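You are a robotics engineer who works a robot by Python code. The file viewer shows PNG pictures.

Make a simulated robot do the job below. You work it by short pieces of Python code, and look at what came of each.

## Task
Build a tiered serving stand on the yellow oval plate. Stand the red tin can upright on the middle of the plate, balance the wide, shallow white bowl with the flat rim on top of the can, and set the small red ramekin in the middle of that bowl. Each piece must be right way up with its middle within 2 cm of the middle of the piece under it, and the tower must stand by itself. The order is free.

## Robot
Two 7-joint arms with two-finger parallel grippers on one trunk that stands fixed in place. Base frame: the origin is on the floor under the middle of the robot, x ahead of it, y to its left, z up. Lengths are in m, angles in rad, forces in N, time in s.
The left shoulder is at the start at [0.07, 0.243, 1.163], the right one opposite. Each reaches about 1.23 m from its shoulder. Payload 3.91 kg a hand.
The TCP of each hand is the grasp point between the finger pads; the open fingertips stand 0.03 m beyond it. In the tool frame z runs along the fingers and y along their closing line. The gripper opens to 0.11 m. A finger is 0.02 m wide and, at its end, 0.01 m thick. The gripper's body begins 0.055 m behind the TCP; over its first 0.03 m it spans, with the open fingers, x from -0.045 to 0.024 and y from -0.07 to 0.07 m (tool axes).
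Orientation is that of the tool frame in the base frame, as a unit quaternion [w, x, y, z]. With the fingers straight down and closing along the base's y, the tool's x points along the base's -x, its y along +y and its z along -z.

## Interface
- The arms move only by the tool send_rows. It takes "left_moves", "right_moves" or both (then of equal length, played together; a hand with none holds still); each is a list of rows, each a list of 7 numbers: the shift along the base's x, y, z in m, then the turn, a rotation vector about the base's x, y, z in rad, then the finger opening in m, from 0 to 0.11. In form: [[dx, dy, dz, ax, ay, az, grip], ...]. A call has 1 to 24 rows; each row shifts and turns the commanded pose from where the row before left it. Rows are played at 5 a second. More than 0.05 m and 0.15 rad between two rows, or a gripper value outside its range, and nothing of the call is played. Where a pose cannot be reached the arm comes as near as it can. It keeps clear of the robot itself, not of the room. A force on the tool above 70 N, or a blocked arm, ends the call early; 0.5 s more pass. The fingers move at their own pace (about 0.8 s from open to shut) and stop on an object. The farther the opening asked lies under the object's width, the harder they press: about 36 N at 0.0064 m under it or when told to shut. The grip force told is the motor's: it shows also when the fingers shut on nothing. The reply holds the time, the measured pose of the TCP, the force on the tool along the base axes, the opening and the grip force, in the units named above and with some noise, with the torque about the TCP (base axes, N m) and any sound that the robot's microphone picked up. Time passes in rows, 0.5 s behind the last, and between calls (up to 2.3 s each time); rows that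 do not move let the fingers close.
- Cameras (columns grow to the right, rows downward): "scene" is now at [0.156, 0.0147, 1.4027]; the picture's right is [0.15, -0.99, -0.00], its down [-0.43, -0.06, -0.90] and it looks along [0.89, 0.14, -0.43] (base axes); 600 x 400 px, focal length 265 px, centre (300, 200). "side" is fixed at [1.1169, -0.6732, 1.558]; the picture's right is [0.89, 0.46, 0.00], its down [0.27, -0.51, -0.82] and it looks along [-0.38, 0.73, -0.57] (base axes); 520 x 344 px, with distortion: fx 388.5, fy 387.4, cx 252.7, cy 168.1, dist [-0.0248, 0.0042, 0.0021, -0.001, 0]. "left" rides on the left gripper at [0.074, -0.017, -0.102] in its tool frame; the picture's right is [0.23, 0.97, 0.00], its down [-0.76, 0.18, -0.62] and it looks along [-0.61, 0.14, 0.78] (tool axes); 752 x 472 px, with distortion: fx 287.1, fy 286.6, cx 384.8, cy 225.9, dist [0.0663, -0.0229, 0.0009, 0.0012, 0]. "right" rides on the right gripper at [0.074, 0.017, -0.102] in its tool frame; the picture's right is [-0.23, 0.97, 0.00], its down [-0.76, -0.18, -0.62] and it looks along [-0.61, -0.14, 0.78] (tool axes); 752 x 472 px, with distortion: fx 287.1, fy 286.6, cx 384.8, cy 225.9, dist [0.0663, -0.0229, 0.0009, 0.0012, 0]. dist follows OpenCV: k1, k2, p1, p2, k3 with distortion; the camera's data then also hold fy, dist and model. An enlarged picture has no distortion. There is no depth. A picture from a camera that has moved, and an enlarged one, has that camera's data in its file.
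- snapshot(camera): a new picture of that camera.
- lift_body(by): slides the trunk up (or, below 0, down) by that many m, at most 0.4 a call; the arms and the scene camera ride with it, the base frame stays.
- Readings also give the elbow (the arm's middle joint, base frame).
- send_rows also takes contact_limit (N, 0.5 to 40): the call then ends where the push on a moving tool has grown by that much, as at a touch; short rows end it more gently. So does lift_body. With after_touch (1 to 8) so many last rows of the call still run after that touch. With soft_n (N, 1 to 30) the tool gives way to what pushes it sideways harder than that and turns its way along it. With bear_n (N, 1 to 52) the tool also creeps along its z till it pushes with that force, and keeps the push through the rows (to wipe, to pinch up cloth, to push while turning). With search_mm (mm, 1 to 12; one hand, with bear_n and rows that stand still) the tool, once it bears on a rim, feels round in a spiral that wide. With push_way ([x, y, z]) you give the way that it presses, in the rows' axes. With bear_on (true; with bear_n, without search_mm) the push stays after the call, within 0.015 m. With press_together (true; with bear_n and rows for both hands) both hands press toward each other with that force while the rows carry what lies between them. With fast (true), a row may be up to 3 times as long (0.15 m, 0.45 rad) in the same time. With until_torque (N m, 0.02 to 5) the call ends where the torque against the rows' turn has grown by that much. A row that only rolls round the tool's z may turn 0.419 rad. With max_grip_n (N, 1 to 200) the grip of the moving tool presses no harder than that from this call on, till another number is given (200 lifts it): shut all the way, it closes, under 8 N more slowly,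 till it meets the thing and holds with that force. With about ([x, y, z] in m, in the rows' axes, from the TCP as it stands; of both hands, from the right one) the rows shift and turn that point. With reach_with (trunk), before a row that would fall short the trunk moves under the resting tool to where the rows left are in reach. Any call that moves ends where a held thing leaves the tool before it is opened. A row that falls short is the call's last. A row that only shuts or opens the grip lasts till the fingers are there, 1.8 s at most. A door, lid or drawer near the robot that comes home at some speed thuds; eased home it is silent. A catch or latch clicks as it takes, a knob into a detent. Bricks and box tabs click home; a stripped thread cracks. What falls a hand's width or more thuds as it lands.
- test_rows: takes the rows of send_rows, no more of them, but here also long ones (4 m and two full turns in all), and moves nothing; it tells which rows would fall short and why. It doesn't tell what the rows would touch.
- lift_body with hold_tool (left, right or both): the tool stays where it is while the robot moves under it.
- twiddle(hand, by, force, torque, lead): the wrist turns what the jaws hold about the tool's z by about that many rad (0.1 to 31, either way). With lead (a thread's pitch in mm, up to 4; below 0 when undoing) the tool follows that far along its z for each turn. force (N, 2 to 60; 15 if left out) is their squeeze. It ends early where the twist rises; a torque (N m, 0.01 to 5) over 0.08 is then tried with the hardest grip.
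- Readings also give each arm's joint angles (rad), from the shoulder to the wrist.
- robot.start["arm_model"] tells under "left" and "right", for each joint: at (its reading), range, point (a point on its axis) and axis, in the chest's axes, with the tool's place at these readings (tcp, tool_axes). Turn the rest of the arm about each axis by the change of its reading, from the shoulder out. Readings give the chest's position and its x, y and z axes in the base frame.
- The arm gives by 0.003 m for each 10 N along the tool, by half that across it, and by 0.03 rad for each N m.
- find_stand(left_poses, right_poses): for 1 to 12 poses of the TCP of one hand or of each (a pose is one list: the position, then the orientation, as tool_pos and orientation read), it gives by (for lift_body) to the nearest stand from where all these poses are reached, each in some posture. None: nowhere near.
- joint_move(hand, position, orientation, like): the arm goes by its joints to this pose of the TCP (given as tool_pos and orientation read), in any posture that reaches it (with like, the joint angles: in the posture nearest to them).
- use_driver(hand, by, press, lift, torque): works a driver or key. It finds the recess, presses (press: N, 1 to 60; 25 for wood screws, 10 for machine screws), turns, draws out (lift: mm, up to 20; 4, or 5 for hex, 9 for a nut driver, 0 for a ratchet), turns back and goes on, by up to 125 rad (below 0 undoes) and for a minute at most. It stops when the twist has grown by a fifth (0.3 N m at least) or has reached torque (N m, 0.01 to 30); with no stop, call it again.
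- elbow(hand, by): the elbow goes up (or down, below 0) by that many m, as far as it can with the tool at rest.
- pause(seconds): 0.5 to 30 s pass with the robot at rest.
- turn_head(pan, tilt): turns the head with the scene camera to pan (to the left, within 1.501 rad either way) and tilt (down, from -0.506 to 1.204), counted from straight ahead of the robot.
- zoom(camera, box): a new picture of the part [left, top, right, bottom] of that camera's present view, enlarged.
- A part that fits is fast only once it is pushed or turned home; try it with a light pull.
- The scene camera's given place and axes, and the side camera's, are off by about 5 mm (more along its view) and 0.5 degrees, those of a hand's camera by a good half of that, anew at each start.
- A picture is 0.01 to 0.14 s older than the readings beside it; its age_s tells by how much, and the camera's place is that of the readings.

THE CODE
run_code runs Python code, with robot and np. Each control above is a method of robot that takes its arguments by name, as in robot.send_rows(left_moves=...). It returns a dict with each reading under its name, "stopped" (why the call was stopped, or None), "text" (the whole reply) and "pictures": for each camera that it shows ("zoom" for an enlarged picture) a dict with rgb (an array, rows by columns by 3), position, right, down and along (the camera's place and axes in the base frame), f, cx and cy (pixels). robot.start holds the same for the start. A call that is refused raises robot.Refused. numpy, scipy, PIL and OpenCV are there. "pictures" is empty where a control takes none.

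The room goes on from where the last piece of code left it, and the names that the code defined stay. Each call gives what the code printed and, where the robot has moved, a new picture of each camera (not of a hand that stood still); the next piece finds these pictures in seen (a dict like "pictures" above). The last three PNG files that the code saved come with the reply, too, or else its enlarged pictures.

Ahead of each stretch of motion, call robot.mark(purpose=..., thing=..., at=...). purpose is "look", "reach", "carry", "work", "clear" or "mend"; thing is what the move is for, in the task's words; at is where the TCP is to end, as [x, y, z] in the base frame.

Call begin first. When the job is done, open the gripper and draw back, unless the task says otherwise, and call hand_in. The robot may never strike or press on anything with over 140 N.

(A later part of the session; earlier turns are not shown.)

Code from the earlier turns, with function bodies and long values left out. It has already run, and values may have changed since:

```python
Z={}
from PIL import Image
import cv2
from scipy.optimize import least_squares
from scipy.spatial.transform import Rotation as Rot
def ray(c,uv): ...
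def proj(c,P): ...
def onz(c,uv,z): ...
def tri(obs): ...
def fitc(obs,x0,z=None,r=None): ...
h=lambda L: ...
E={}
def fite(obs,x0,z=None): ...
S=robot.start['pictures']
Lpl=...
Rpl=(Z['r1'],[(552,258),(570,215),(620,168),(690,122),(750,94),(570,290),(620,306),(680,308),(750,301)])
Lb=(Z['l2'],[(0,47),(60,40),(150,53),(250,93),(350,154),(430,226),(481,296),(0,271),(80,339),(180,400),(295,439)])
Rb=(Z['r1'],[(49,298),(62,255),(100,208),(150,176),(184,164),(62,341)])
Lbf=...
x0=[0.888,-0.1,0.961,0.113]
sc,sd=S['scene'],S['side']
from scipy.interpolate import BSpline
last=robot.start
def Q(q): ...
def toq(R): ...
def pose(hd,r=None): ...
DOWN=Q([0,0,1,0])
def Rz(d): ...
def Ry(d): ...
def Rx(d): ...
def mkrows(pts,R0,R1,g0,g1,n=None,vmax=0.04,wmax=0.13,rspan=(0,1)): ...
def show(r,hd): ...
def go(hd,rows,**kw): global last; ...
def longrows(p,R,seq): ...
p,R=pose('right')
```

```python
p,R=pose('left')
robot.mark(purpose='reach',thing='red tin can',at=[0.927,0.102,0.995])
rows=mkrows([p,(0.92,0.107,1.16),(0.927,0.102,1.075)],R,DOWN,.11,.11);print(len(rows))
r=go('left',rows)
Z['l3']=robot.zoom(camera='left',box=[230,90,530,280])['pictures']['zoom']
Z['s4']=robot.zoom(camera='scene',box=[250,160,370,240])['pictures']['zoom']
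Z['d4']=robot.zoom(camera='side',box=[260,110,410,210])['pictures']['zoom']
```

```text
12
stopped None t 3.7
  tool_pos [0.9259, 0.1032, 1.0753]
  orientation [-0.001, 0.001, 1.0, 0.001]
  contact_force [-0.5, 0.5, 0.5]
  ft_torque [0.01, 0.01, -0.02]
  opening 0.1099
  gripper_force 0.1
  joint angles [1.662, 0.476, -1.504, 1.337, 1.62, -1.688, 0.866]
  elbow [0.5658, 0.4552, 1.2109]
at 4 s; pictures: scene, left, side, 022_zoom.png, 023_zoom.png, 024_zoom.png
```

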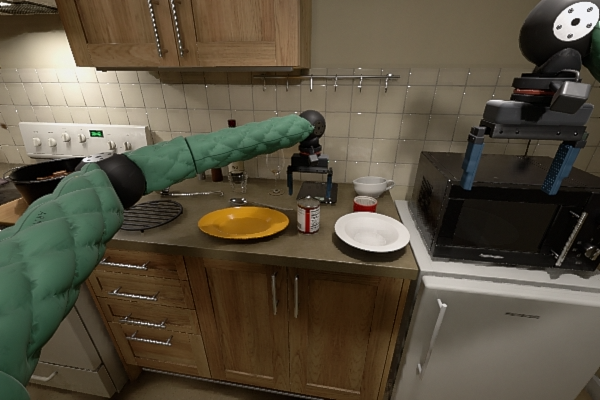

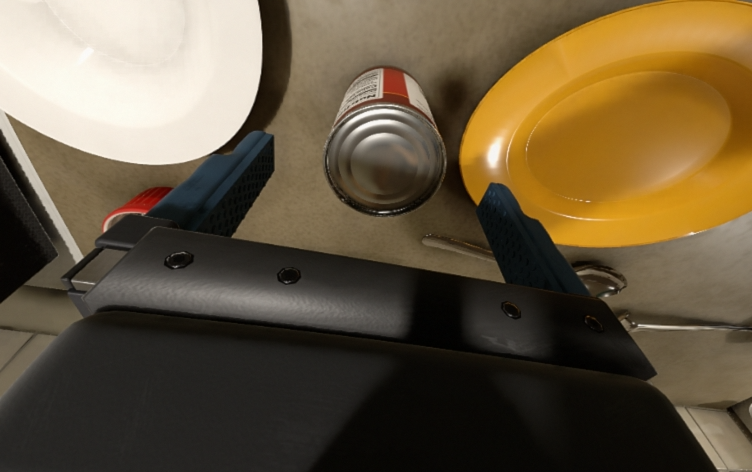

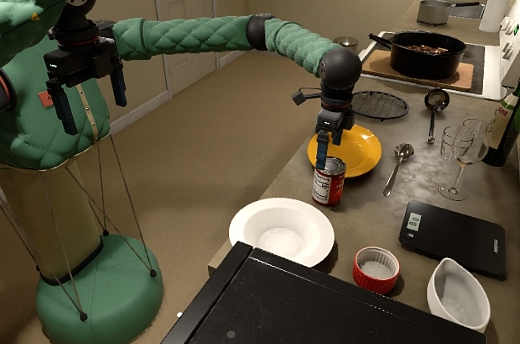

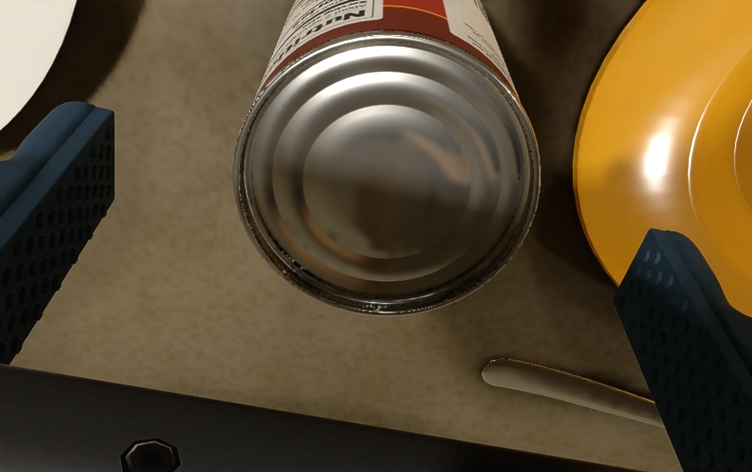

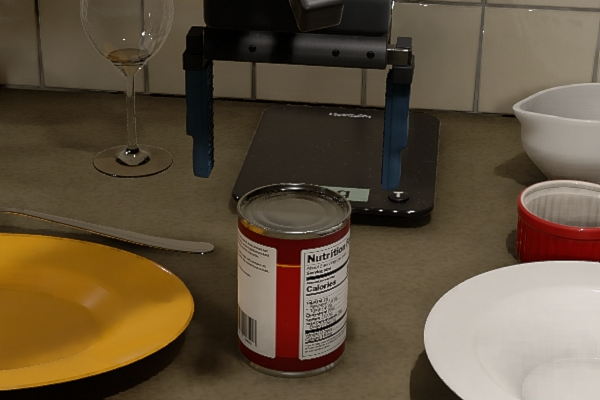

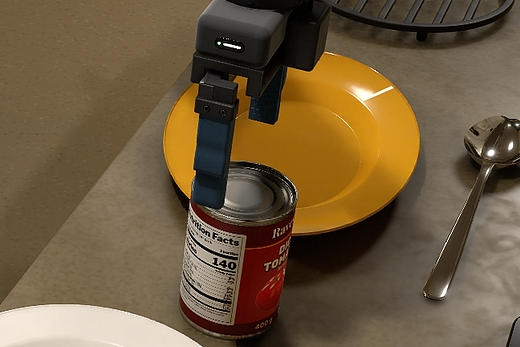

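```python
Lc=(Z['l3'],[(234,175),(250,108),(300,55),(385,32),(470,52),(522,105),(541,175),(520,245),(460,298),(385,314),(305,294),(252,240)])
print(fitc([Lc],[0.927,0.1,1.025,0.037],z=1.0255),fitc([Lc],[0.927,0.1,1.025,0.037],r=0.0375))
cl=seen['left']
Lp2=(cl,[(459,160),(475,108),(520,62),(580,27),(650,4),(750,212),(700,233),(640,245),(590,246),(560,243),(470,196)])
print(fite([Lp2],[0.9,0.32,0.9456,0.1,0.15,0],z=0.9456),fite([Lp2,Lpl],[0.9,0.32,0.9456,0.1,0.15,0]))
Lb2=(cl,[(259,2),(262,50),(255,105),(230,141),(190,160),(150,164),(100,158),(50,139),(5,112)])
print(fitc([Lb2],x0,z=.961),fitc([Lb2,Lb],x0))
p,R=pose('left')
for sy in(-1,1):
    c=np.array([p+R.apply([sx*.01,sy*.055,.03]) for sx in(1,-1)])
    print(sy,[np.round(proj(Z[k],c)).tolist() for k in('l3','s4','d4')])
```

```text
(array([0.9285, 0.1018, 1.0255, 0.0358]), 0.00017) (array([0.9321, 0.1026, 1.0182, 0.0375]), 0.00018)
(array([0.9101, 0.3179, 2.305 , 0.1023, 0.152 , 0.0886]), np.float64(0.0005677160465482598)) (array([0.9125, 0.327 , 0.9362, 0.1066, 0.157 , 0.0866]), np.float64(0.0006426741650021965))
(array([ 0.8929, -0.0958,  0.961 ,  0.111 ]), 0.00081) (array([ 0.895 , -0.1025,  0.9526,  0.1146]), 0.00091)
-1 [[[130.0, 123.0], [129.0, 213.0]], [[377.0, 193.0], [379.0, 179.0]], [[209.0, 201.0], [237.0, 209.0]]]
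1 [[[659.0, 237.0], [619.0, 311.0]], [[205.0, 181.0], [211.0, 169.0]], [[260.0, 124.0], [287.0, 131.0]]]
at 4 s; pictures: none, as the robot has not moved
```

```python
def camname(c):
    if np.linalg.norm(c['position']-sd['position'])<.01: return 1
    if c['position'][0]<.3: return 0
    return c.get('id',2)
Z['r1']['id']=3
def corr(c,X):
    i=camname(c);e=X[6*i:6*i+6];M=np.array([c['right'],c['down'],c['along']]).T
    M2=M@Rot.from_rotvec(e[3:]).as_matrix();d=dict(c)
    d['position']=c['position']+M@e[:3];d['right'],d['down'],d['along']=M2.T
    return d
p,R=pose('left');F=lambda sx,sy:p+R.apply([sx*.01,sy*.055,.03])
PTS=[(Z['l3'],F(1,-1),(114,112)),(Z['l3'],F(-1,-1),(114,199)),(Z['l3'],F(1,1),(652,229)),(Z['l3'],F(-1,1),(614,299)),
 (Z['s4'],F(1,-1),(383,189)),(Z['s4'],F(1,1),(209,178)),(Z['s4'],F(-1,1),(214,165)),
 (Z['d4'],F(1,1),(248,119)),(Z['d4'],F(-1,1),(274,124))]
OB={'cantop':(E['cantop']+[Lc],[.93,.1,1.02,.037]),'canbot':(E['canbot'],[.93,.1,.915,.037]),
 'bowlrim':(E['bowlrim']+[Lb,Rb,Lb2],[.89,-.1,.955,.113]),'bowlin':(E['bowlin'],[.89,-.1,.95,.083]),'bowlfloor':(E['bowlfloor']+[Lbf],[.89,-.1,.92,.048]),
 'ramtop':(E['ramtop'],[1.1,-.096,.955,.044]),'platerim':(E['platerim']+[Lpl,Rpl,Lp2],[.91,.325,.94,.107,.155,.09]),'platefloor':(E['platefloor'],[.91,.325,.92,.06,.088,.09])}
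def bundle():
    xs=np.concatenate([np.zeros(24)]+[np.array(v[1],float) for v in OB.values()])
    sig=np.r_[[.005,.005,.008,.009,.009,.009]*2,[.003,.003,.004,.005,.005,.005]*2]
    def res(X):
        out=[X[:24]/sig];j=24
        for c,P,uv in PTS:
            cc=corr(c,X);out.append((proj(cc,P)[0]-uv)/c['f']*np.linalg.norm(P-c['position'])/.001)
        for k,(obs,v0) in OB.items():
            q=X[j:j+len(v0)];j+=len(v0)
            for c,uv in obs:
                w=onz(corr(c,X),uv,q[2])[:,:2]-q[:2]
                if len(v0)==4: out.append((np.linalg.norm(w,axis=1)-q[3])/.0012)
                else:
                    cs,sn=np.cos(q[5]),np.sin(q[5]);u=w[:,0]*cs+w[:,1]*sn;v=-w[:,0]*sn+w[:,1]*cs
                    out.append((np.hypot(u/q[3],v/q[4])-1)*np.sqrt(q[3]*q[4])/.0012)
        return np.concatenate(out)
    s=least_squares(res,xs,x_scale=.01,loss='soft_l1');X=s.x;j=24;G={}
    for k,(o,v0) in OB.items(): G[k]=X[j:j+len(v0)];j+=len(v0);print(k,np.round(G[k],4))
    print(np.round(X[:24].reshape(4,6),4),np.sqrt(np.mean(s.fun**2)))
    return X,G
X,G=bundle()
```

```text
cantop [0.9337 0.1052 1.0196 0.0372]
canbot [0.9334 0.1055 0.9112 0.0366]
bowlrim [ 0.8946 -0.098   0.9568  0.1138]
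bowlin [ 0.8952 -0.0978  0.9525  0.0832]
bowlfloor [ 0.8948 -0.0982  0.9183  0.0485]
ramtop [ 1.1005 -0.0932  0.9568  0.0442]
platerim [0.915  0.3285 0.9362 0.1074 0.1562 0.0996]
platefloor [0.9151 0.3284 0.9165 0.0601 0.0894 0.1194]
[[-0.0019 -0.0007  0.003  -0.0035 -0.0009 -0.0065]
 [ 0.0006 -0.0015  0.004  -0.0054  0.0086  0.003 ]
 [ 0.0027  0.0021  0.0017  0.0002 -0.0032 -0.0013]
 [ 0.0033  0.0018  0.0018  0.0032 -0.0028 -0.0052]] 0.8221740257099696
at 4 s; pictures: none, as the robot has not moved
```

```python
p,R=pose('left')
robot.mark(purpose='reach',thing='red tin can',at=[0.9335,0.105,0.992])
rows=mkrows([p,(0.9335,0.105,1.04),(0.9335,0.105,0.992)],DOWN,DOWN,.11,.11,n=5)
rows+=[[0,0,0,0,0,0,0.066]]
r=go('left',rows)
```

```text
stopped None t 5.7
  tool_pos [0.9324, 0.103, 0.9907]
  orientation [0.002, 0.001, 1.0, 0.003]
  contact_force [-0.2, -0.3, -0.5]
  ft_torque [-0.01, -0.02, -0.04]
  opening 0.0661
  gripper_force 0.0
  joint angles [1.59, 0.48, -1.545, 1.34, 1.566, -1.602, 0.86]
  elbow [0.5679, 0.4585, 1.1717]
at 6 s; pictures: scene, left, side
```

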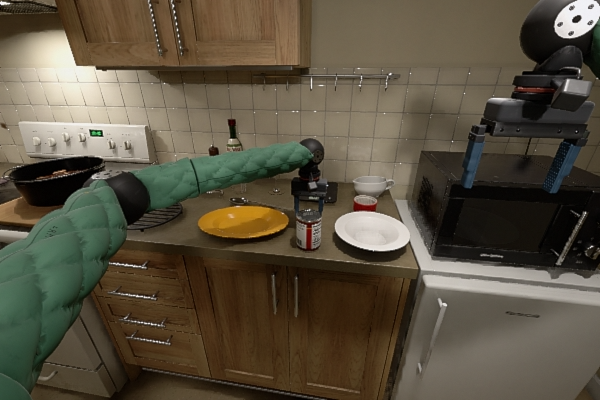

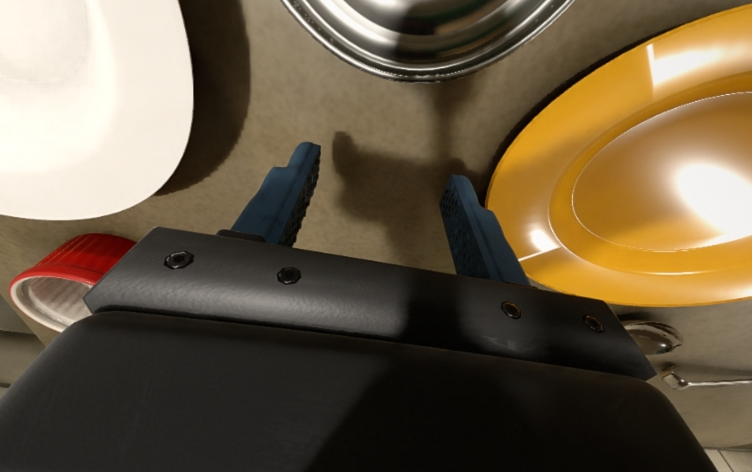

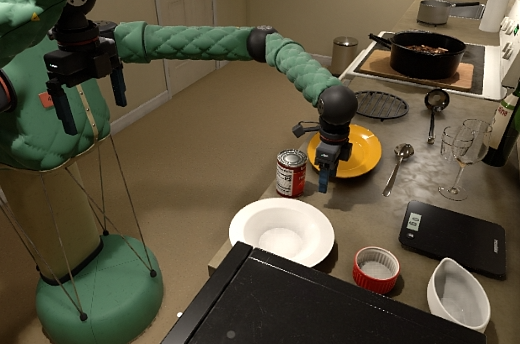

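```python
print(r['text'])
Z['s5']=robot.zoom(camera='scene',box=[264,194,354,254])['pictures']['zoom']
Z['d5']=robot.zoom(camera='side',box=[262,142,352,202])['pictures']['zoom']
def big(k):
    im=Image.fromarray(Z[k]['rgb']); im.resize((im.width*2,im.height*2),Image.LANCZOS).save(k+'.png')
big('s5');big('d5')
print(list(r['pictures']))
if 'left' in r['pictures']: Image.fromarray(r['pictures']['left']['rgb']).save('l_after.png')
```

```text
time: 5.7
left_tool_pos: [0.9324, 0.103, 0.9907]
left_orientation: [0.002, 0.001, 1.0, 0.003]
left_contact_force: [-0.2, -0.3, -0.5]
left_ft_torque: [-0.01, -0.02, -0.04]
left_opening: 0.0661
left_gripper_force: 0.0
left_joint angles: [1.59, 0.48, -1.545, 1.34, 1.566, -1.602, 0.86]
left_elbow: [0.5679, 0.4585, 1.1717]
right_tool_pos: [0.5899, -0.2538, 1.2626]
right_orientation: [0.0, 0.0, 1.0, 0.0]
right_contact_force: [0.6, 0.2, 0.3]
right_ft_torque: [0.01, -0.01, 0.02]
right_opening: 0.11
right_gripper_force: 0.1
right_joint angles: [1.883, 0.983, -1.304, 2.091, 1.997, -1.923, 1.208]
right_elbow: [0.3808, -0.6728, 1.2706]
left joints allow a turn about the tool's z of: [3.84, -2.094]
trunk travel left (down, up): [-0.608, 0.332]
chest position: [0.0123, -0.0019, 1.159]
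chest axes: [[0.9999, 0.0, -0.0103], [0.0, 1.0, 0.0015], [0.0103, -0.0015, 0.9999]]
head pan, tilt: [0.152, 0.438]
[]
at 6 s; pictures: s5.png, d5.png
```

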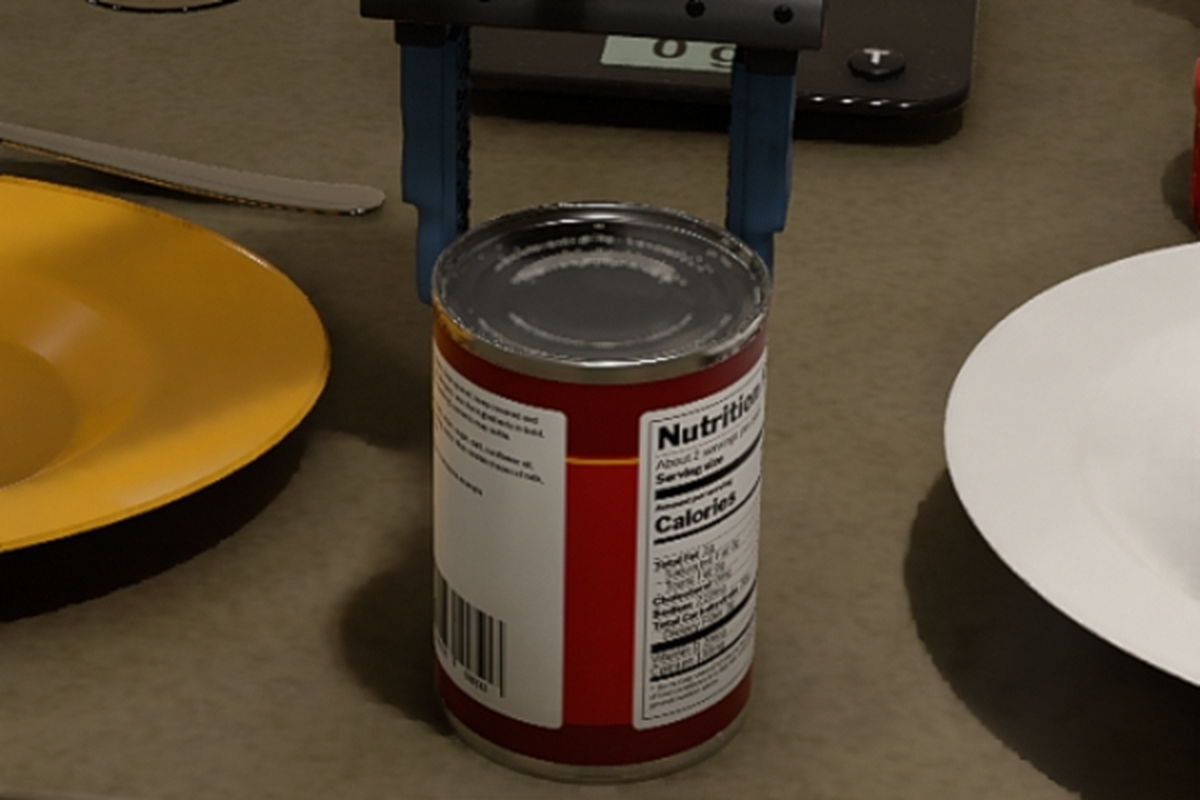

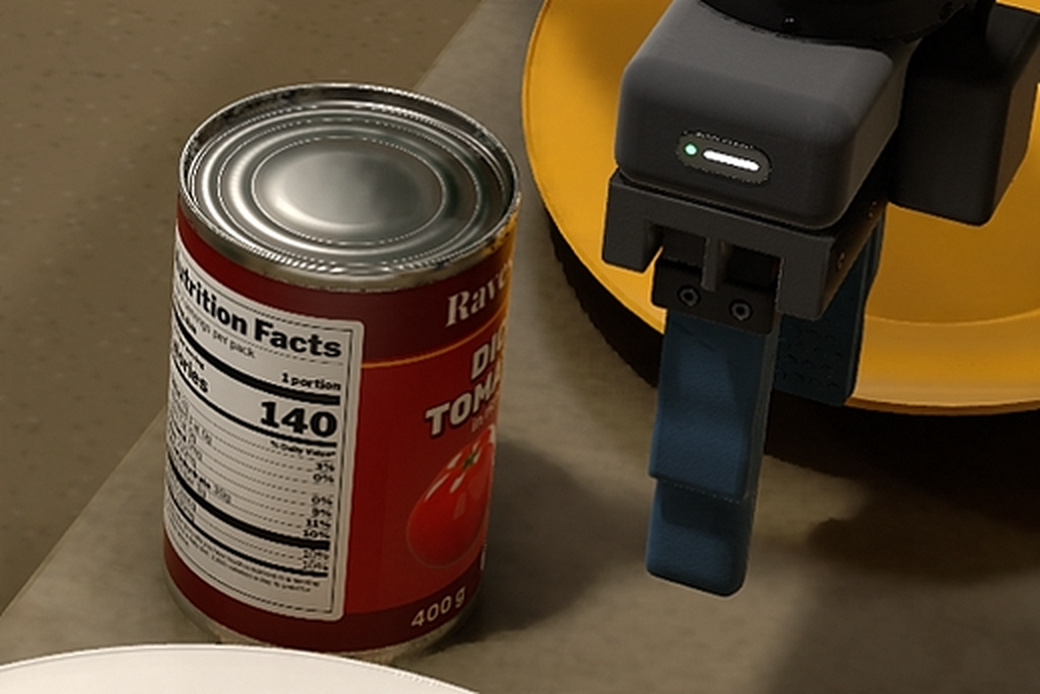

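```python
o1=(Z['s5'],h([(432,280),(455,240),(520,210),(600,201),(680,211),(745,243),(772,288),(745,333),(680,359),(600,366),(520,356),(455,323)]))
o2=(Z['d5'],h([(178,175),(200,125),(260,92),(335,83),(420,97),(490,137),(521,195),(495,245),(435,272),(370,277),(290,264),(210,224)]))
cl=seen['left']
o3=(cl,[(283,2),(310,36),(360,69),(420,83),(480,72),(535,41),(573,3)])
C=lambda o:(corr(o[0],X),o[1])
for o in(o1,o2,o3): print(fitc([C(o)],[.84,.09,1.02,.037],z=1.0196))
print(fitc([C(o) for o in (o1,o2,o3)],[.84,.09,1.02,.037]))
def circ(q,n=60):
    t=np.linspace(0,2*np.pi,n)
    if len(q)==4: return np.c_[q[0]+q[3]*np.cos(t),q[1]+q[3]*np.sin(t),np.full(n,q[2])]
    u,v=q[3]*np.cos(t),q[4]*np.sin(t);cs,sn=np.cos(q[5]),np.sin(q[5])
    return np.c_[q[0]+u*cs-v*sn,q[1]+u*sn+v*cs,np.full(n,q[2])]
def overlay(c,qs,name,k=1):
    im=cv2.resize(np.ascontiguousarray(c['rgb']),None,fx=k,fy=k,interpolation=cv2.INTER_CUBIC);cc=corr(c,X)
    for q in qs:
        P=circ(q);D=P-cc['position'];P=P[(D@cc['along'])>0.5*np.linalg.norm(D,axis=1)]
        if len(P):
            for u,v in proj(cc,P)*k: cv2.circle(im,(int(u),int(v)),2,(0,255,255),-1)
    Image.fromarray(im).save(name)
overlay(cl,[G[k] for k in('bowlrim','platerim','platefloor','ramtop','bowlin')],'ov.png')
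```

```text
(array([0.8389, 0.0927, 1.0196, 0.0375]), 0.00022)
(array([0.8381, 0.092 , 1.0196, 0.0373]), 0.00087)
(array([0.8388, 0.0923, 1.0196, 0.0366]), 0.00022)
(array([0.8383, 0.0921, 1.0198, 0.0373]), 0.00068)
at 6 s; pictures: ov.png
```

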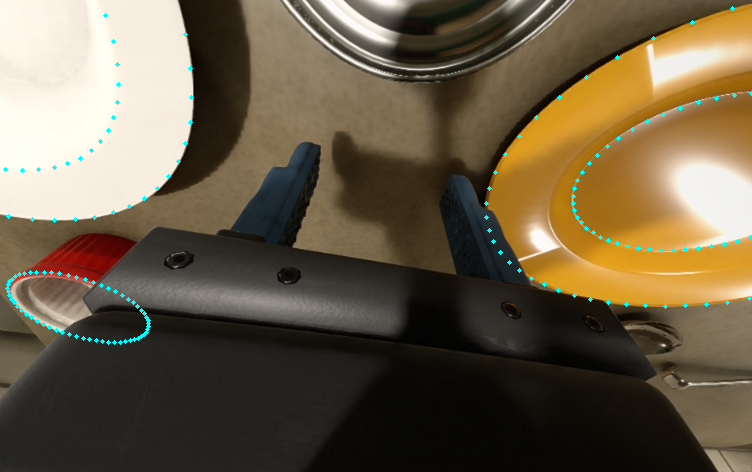

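```python
p,R=pose('left')
robot.mark(purpose='mend',thing='red tin can',at=[0.8385,0.0923,0.994])
rows=mkrows([p,(0.905,0.0923,0.996),(0.8385,0.0923,0.994)],DOWN,DOWN,.11,.11,n=7)
r=go('left',rows)
Z['l6']=robot.zoom(camera='left',box=[200,110,560,336])['pictures']['zoom']
overlay(Z['l6'],[np.array([.8385,.0923,1.0196,.0372])],'ov.png')
```

```text
stopped None t 7.6
  tool_pos [0.8413, 0.0924, 0.9963]
  orientation [0.003, 0.001, 1.0, 0.0]
  contact_force [-0.9, 0.1, -0.7]
  ft_torque [0.0, -0.02, 0.0]
  opening 0.1101
  gripper_force 0.0
  joint angles [1.593, 0.576, -1.536, 1.614, 1.581, -1.607, 1.037]
  elbow [0.546, 0.5043, 1.1709]
at 8 s; pictures: scene, left, side, ov.png
```

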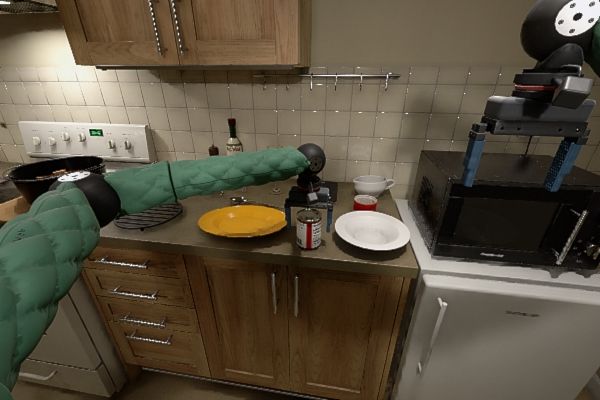

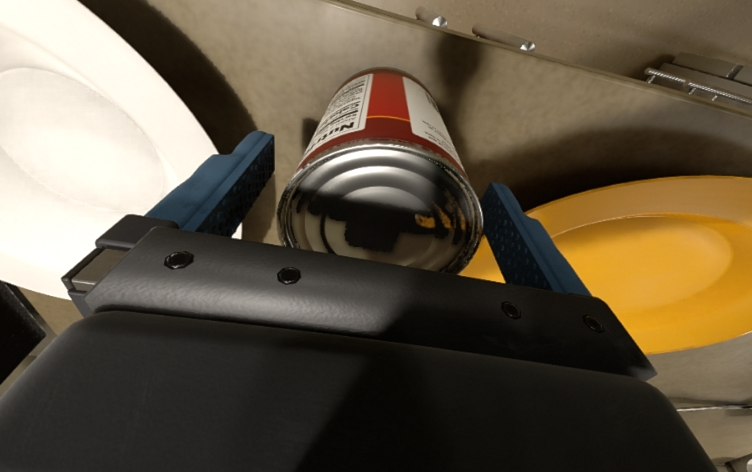

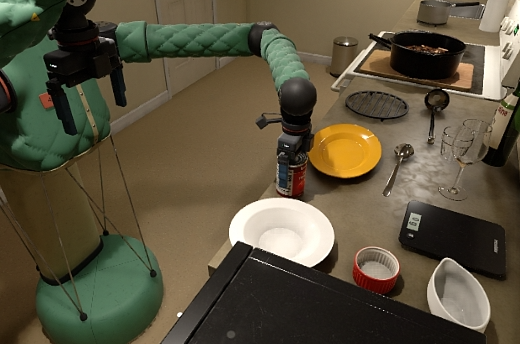

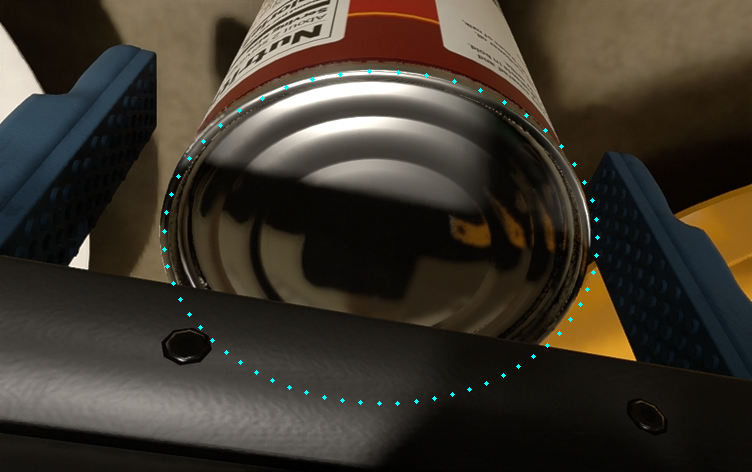

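```python
robot.mark(purpose='reach',thing='red tin can',at=[0.839,0.092,0.995])
r=go('left',[[-0.002,-0.0003,-0.001,0,0,0,0.085],[0,0,0,0,0,0,0.064]])
if 0.068<r['left_opening']<0.078 and r['left_gripper_force']>15:
    p,R=pose('left'); hcan=p[2]-0.9112; off=p[:2]-[0.838,0.092]; print(hcan,off)
    tx,ty=0.915+off[0],0.3285
    robot.mark(purpose='carry',thing='red tin can',at=[float(tx),ty,float(0.9165+hcan)])
    rows=mkrows([p,(p[0],p[1],1.065),(tx,ty,1.075),(tx,ty,0.9165+hcan+0.012)],DOWN,DOWN,.064,.064,vmax=0.035);print(len(rows))
    r=go('left',rows)
    Z['s7']=robot.zoom(camera='scene',box=[185,170,305,250])['pictures']['zoom']
    Z['d7']=robot.zoom(camera='side',box=[285,105,405,185])['pictures']['zoom']
    qs=[G['platerim'],G['platefloor'],np.array([.915,.3285,pose('left')[0][2]-hcan,.037])]
    overlay(Z['s7'],qs,'a.png',2);overlay(Z['d7'],qs,'b.png',2)
```

```text
stopped None t 8.6
  tool_pos [0.8386, 0.0917, 0.9948]
  orientation [0.002, 0.001, 1.0, 0.001]
  contact_force [0.0, -0.4, 1.5]
  ft_torque [-0.03, -0.05, -0.05]
  opening 0.074
  gripper_force 36.0
  joint angles [1.592, 0.578, -1.536, 1.621, 1.581, -1.609, 1.042]
  elbow [0.5406, 0.5078, 1.1687]
0.08360000000000001 [ 0.0006 -0.0003]
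11
stopped None t 11.9
  tool_pos [0.9169, 0.3279, 1.0091]
  orientation [0.001, 0.001, 1.0, 0.001]
  contact_force [-0.3, -0.2, -4.3]
  ft_torque [0.03, 0.0, 0.04]
  opening 0.074
  gripper_force 35.8
  joint angles [1.616, 0.775, -1.532, 1.41, 1.585, -1.635, 0.635]
  elbow [0.4797, 0.5934, 1.175]
at 12 s; pictures: scene, left, side, a.png, b.png
```

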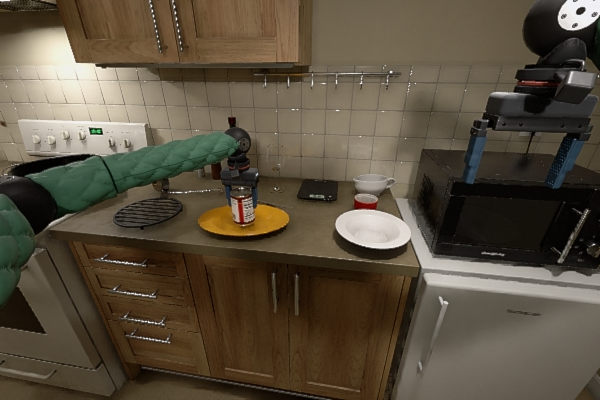

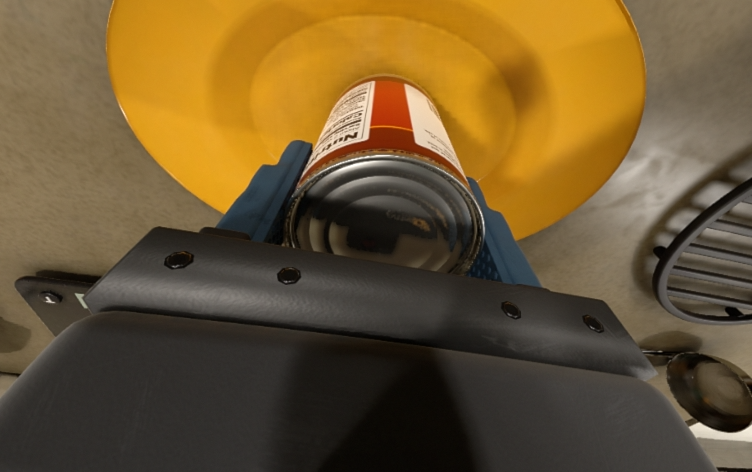

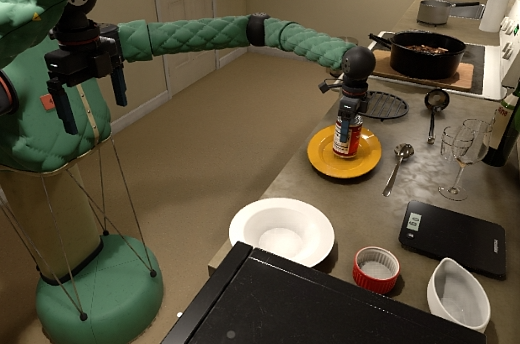

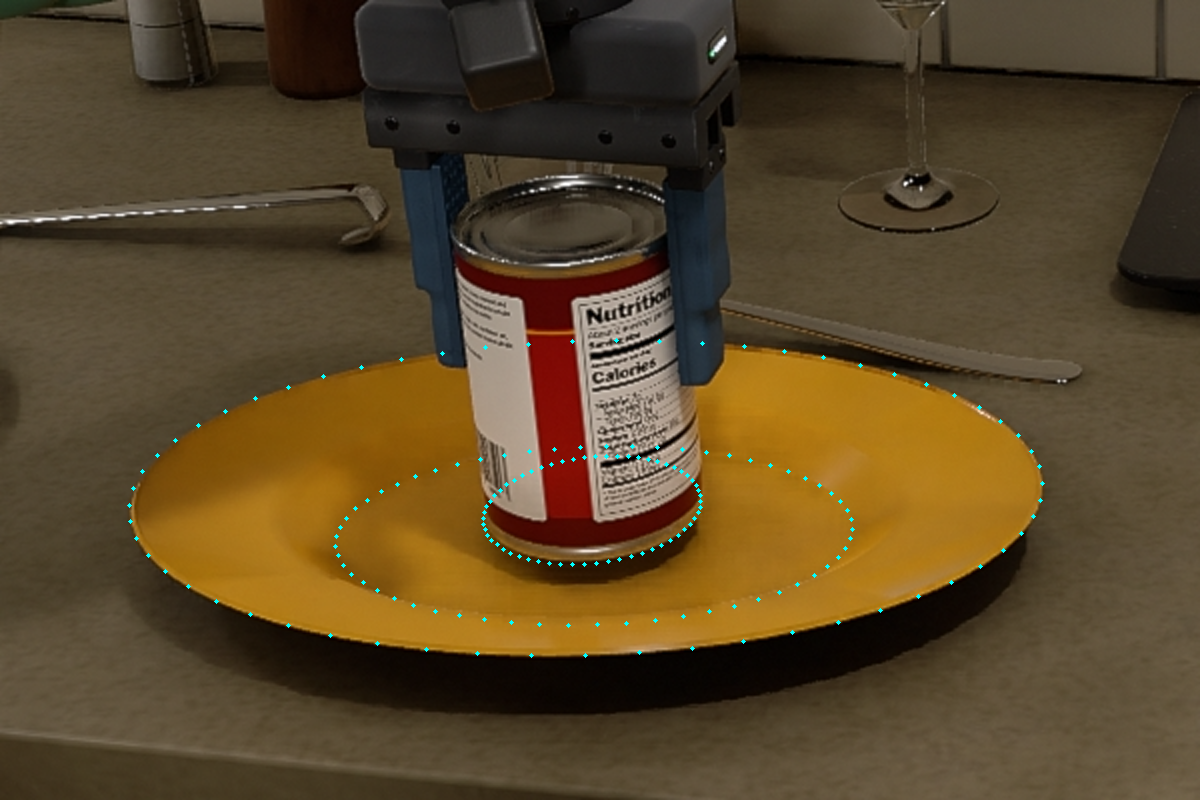

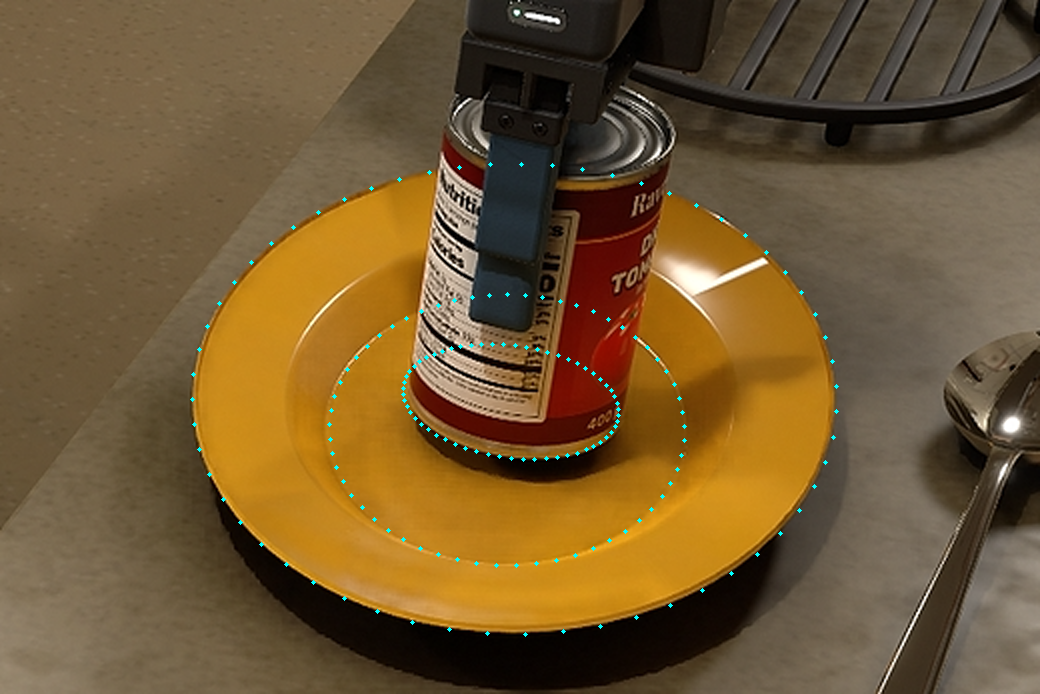

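```python
r=go('left',[[-0.0005,0,-0.003,0,0,0,.064]]*2+[[0,0,-0.002,0,0,0,.064]]*5,contact_limit=4)
```

```text
stopped stopped in row 7 (left hand): the force on the tool changed by as much as was asked; the commanded pose now lies on the row's line, as far along as the tool got t 13.9
  tool_pos [0.9151, 0.328, 0.9997]
  orientation [0.002, 0.001, 1.0, 0.001]
  contact_force [0.2, -0.5, -3.7]
  ft_torque [0.01, -0.01, 0.0]
  opening 0.074
  gripper_force 36.0
  joint angles [1.602, 0.778, -1.531, 1.419, 1.576, -1.625, 0.639]
  elbow [0.4803, 0.5951, 1.1666]
at 14 s; pictures: scene, left, side
```

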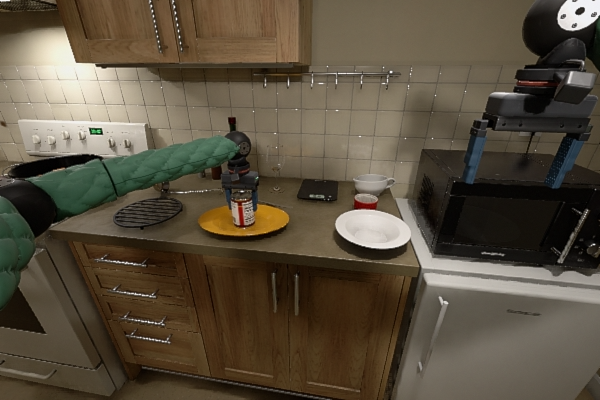

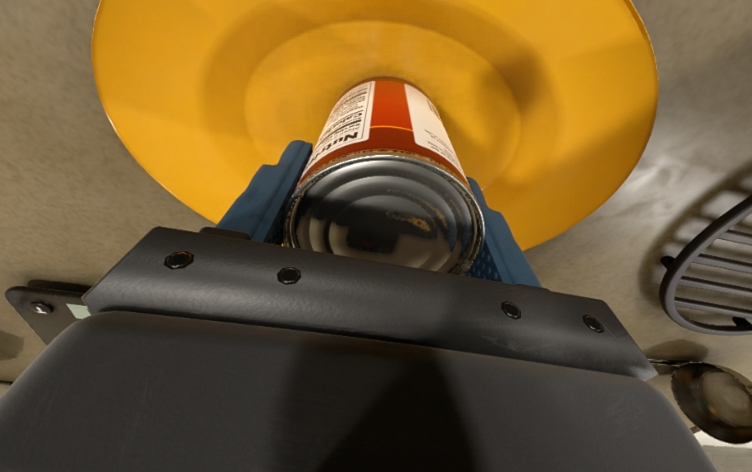

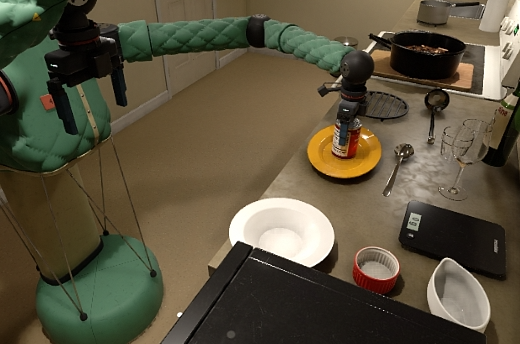

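```python
p,R=pose('left')
robot.mark(purpose='clear',thing='red tin can',at=[0.68,0.55,1.2])
r=go('left',[[0,0,-0.001,0,0,0,.072],[0,0,0,0,0,0,.11]])
if r['left_opening']>0.1:
    p,R=pose('left')
    r=go('left',mkrows([p,(p[0],p[1],1.13),(0.80,0.44,1.18),(0.68,0.55,1.2)],DOWN,DOWN,.11,.11))
Z['s8']=robot.zoom(camera='scene',box=[185,150,425,290])['pictures']['zoom']
Z['d8']=robot.zoom(camera='side',box=[200,110,440,300])['pictures']['zoom']
CT=np.array([.9147,.3283,1.0245,.0372])
qs=[G['platerim'],CT,G['bowlrim'],G['ramtop']]
overlay(Z['s8'],qs,'a.png',2);overlay(Z['d8'],qs,'b.png',2)
# arm model, to choose the roll of the right hand
def fk(hd,q):
    m=robot.start['arm_model'][hd];Rm=Rot.identity();t=np.zeros(3);pts=[]
    for i in range(7):
        pt=np.array(m['point'][i]);pts.append(Rm.apply(pt)+t)
        Ri=Rot.from_rotvec(np.array(m['axis'][i])*(q[i]-m['at'][i]))
        t=Rm.apply(pt-Ri.apply(pt))+t;Rm=Rm*Ri
    c=np.array(last['chest position']);A=Rot.from_matrix(np.array(last['chest axes']).T)
    return c+A.apply(Rm.apply(m['tcp'])+t),A*Rm*Rot.from_matrix(np.array(m['tool_axes']).T),c+A.apply(pts)
def follow(hd,q,p1,R1,n=25):
    q=np.array(q,float);p0,R0,_=fk(hd,q);rv=(R1*R0.inv()).as_rotvec()
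    for s in np.r_[np.linspace(0,1,n),1,1]:
        pt=p0+(np.array(p1)-p0)*s;Rt=Rot.from_rotvec(rv*s)*R0
        def e(q): a,b,_=fk(hd,q);return np.r_[a-pt,(b*Rt.inv()).as_rotvec()]
        e0=e(q);J=np.array([(e(q+1e-4*np.eye(7)[i])-e0)/1e-4 for i in range(7)]).T
        q=q-np.linalg.pinv(J)@e0
    return q
for sg in(1,-1):
    RB=Ry(-81)*Rz(90*sg)*DOWN;q=last['right_joint angles']
    for pp,RR in[((.775,-.098,.957),RB),((.81,.28,1.07),Rz(25)*RB),((1.095,-.093,.965),Ry(-25)*DOWN),((.91,.325,1.085),Rz(25)*Ry(-25)*DOWN)]:
        q=follow('right',q,pp,RR);print(sg,np.round(q,2),np.round(fk('right',q)[2][3],2))
```

```text
stopped None t 14.7
  tool_pos [0.9136, 0.3262, 0.9994]
  orientation [0.001, 0.001, 1.0, 0.001]
  contact_force [0.2, -0.2, -0.1]
  ft_torque [-0.02, -0.01, 0.01]
  opening 0.1099
  gripper_force 0.1
  joint angles [1.6, 0.778, -1.531, 1.419, 1.574, -1.625, 0.639]
  elbow [0.4816, 0.5964, 1.1703]
stopped None t 18.4
  tool_pos [0.6805, 0.5503, 1.2005]
  orientation [0.001, 0.001, 1.0, 0.001]
  contact_force [-0.1, 0.5, -0.3]
  ft_torque [0.01, 0.02, -0.01]
  opening 0.1099
  gripper_force 0.0
  joint angles [1.812, 1.285, -1.407, 1.78, 1.721, -1.932, 0.527]
  elbow [0.25, 0.7502, 1.2106]
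1 [ 1.67  0.67 -2.06  2.14 -0.06 -1.43  0.39] [ 0.51 -0.55  1.19]
1 [ 1.74  0.13 -1.87  1.75  0.15 -1.11  0.25] [ 0.6  -0.28  1.24]
1 [ 1.44  0.29 -1.33  0.96  1.09 -1.31  0.66] [ 0.59 -0.36  1.1 ]
1 [ 1.55 -0.12 -1.32  1.04  1.15 -1.44  0.7 ] [ 0.6  -0.14  1.16]
-1 [ 1.09  0.74 -1.4   2.14 -0.2  -1.37  3.05] [ 0.45 -0.58  0.97]
-1 [ 1.3   0.16 -1.4   1.75  0.01 -1.15  2.88] [ 0.59 -0.29  1.02]
-1 [ 1.66  0.29 -1.83  0.96  1.49 -1.09  0.73] [ 0.6  -0.36  1.2 ]
-1 [ 1.78 -0.11 -1.72  1.04  1.55 -1.2   0.75] [ 0.59 -0.14  1.27]
at 18 s; pictures: scene, left, side, a.png, b.png
```

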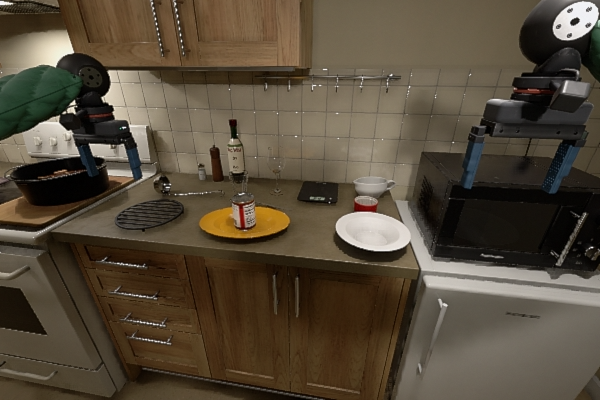

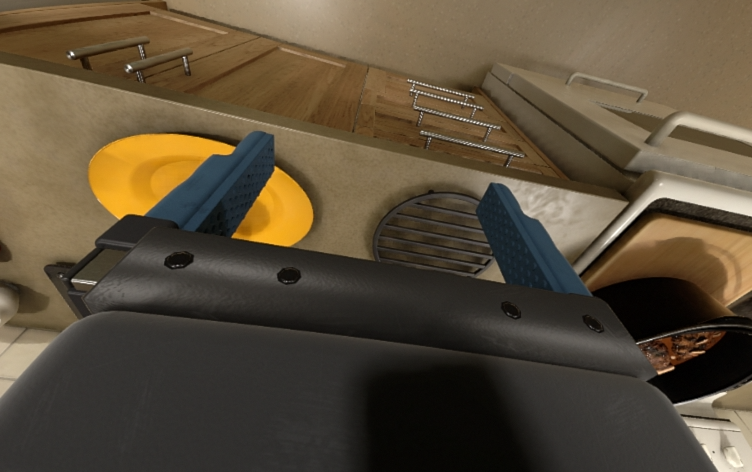

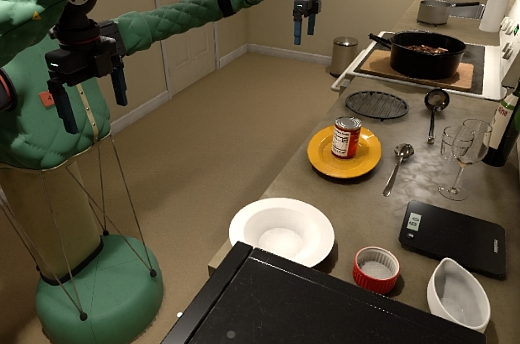

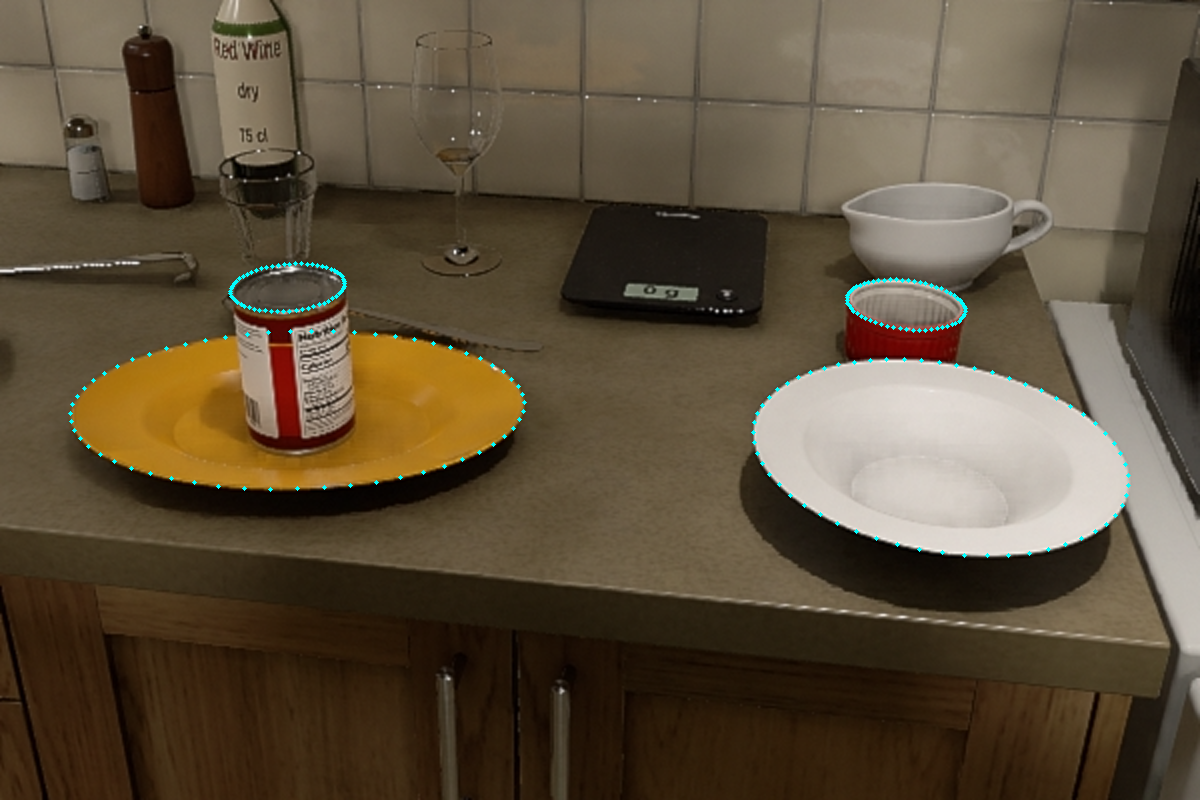

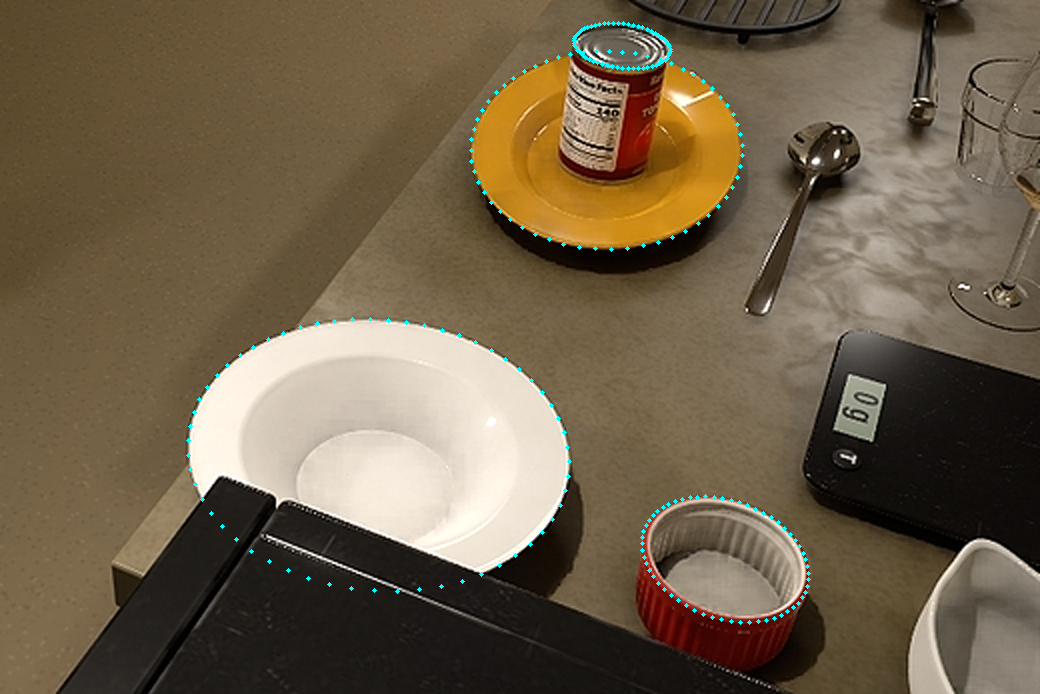

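```python
RB=Ry(-81)*Rz(90)*DOWN
p,R=pose('right')
rows=mkrows([p,(0.63,-0.12,1.0),(0.725,-0.098,0.964)],R,RB,.11,.036,rspan=(0,0.9));print(len(rows))
t=robot.test_rows(right_moves=rows)['text'];print(t)
if t.startswith('every'):
    robot.mark(purpose='reach',thing='white bowl with the flat rim',at=[0.778,-0.098,0.955])
    r=go('right',rows)
    Z['r9']=robot.zoom(camera='right',box=[230,50,530,250])['pictures']['zoom'];Z['r9']['id']=3
    Z['s9']=robot.zoom(camera='scene',box=[320,200,455,290])['pictures']['zoom']
    Z['d9']=robot.zoom(camera='side',box=[160,165,340,285])['pictures']['zoom']
    for k in('r9','s9','d9'): overlay(Z[k],[G['bowlrim']],k+'.png',2)
```

```text
21
every row is in reach
stopped None t 23.4
  tool_pos [0.7249, -0.1007, 0.9645]
  orientation [-0.457, 0.539, -0.538, 0.46]
  contact_force [-0.3, -0.4, -0.4]
  ft_torque [0.0, -0.02, -0.01]
  opening 0.0359
  gripper_force 0.1
  joint angles [1.794, 0.641, -2.197, 2.274, -0.028, -1.548, 0.489]
  elbow [0.5173, -0.5407, 1.2415]
at 23 s; pictures: scene, right, side, r9.png, s9.png, d9.png
```

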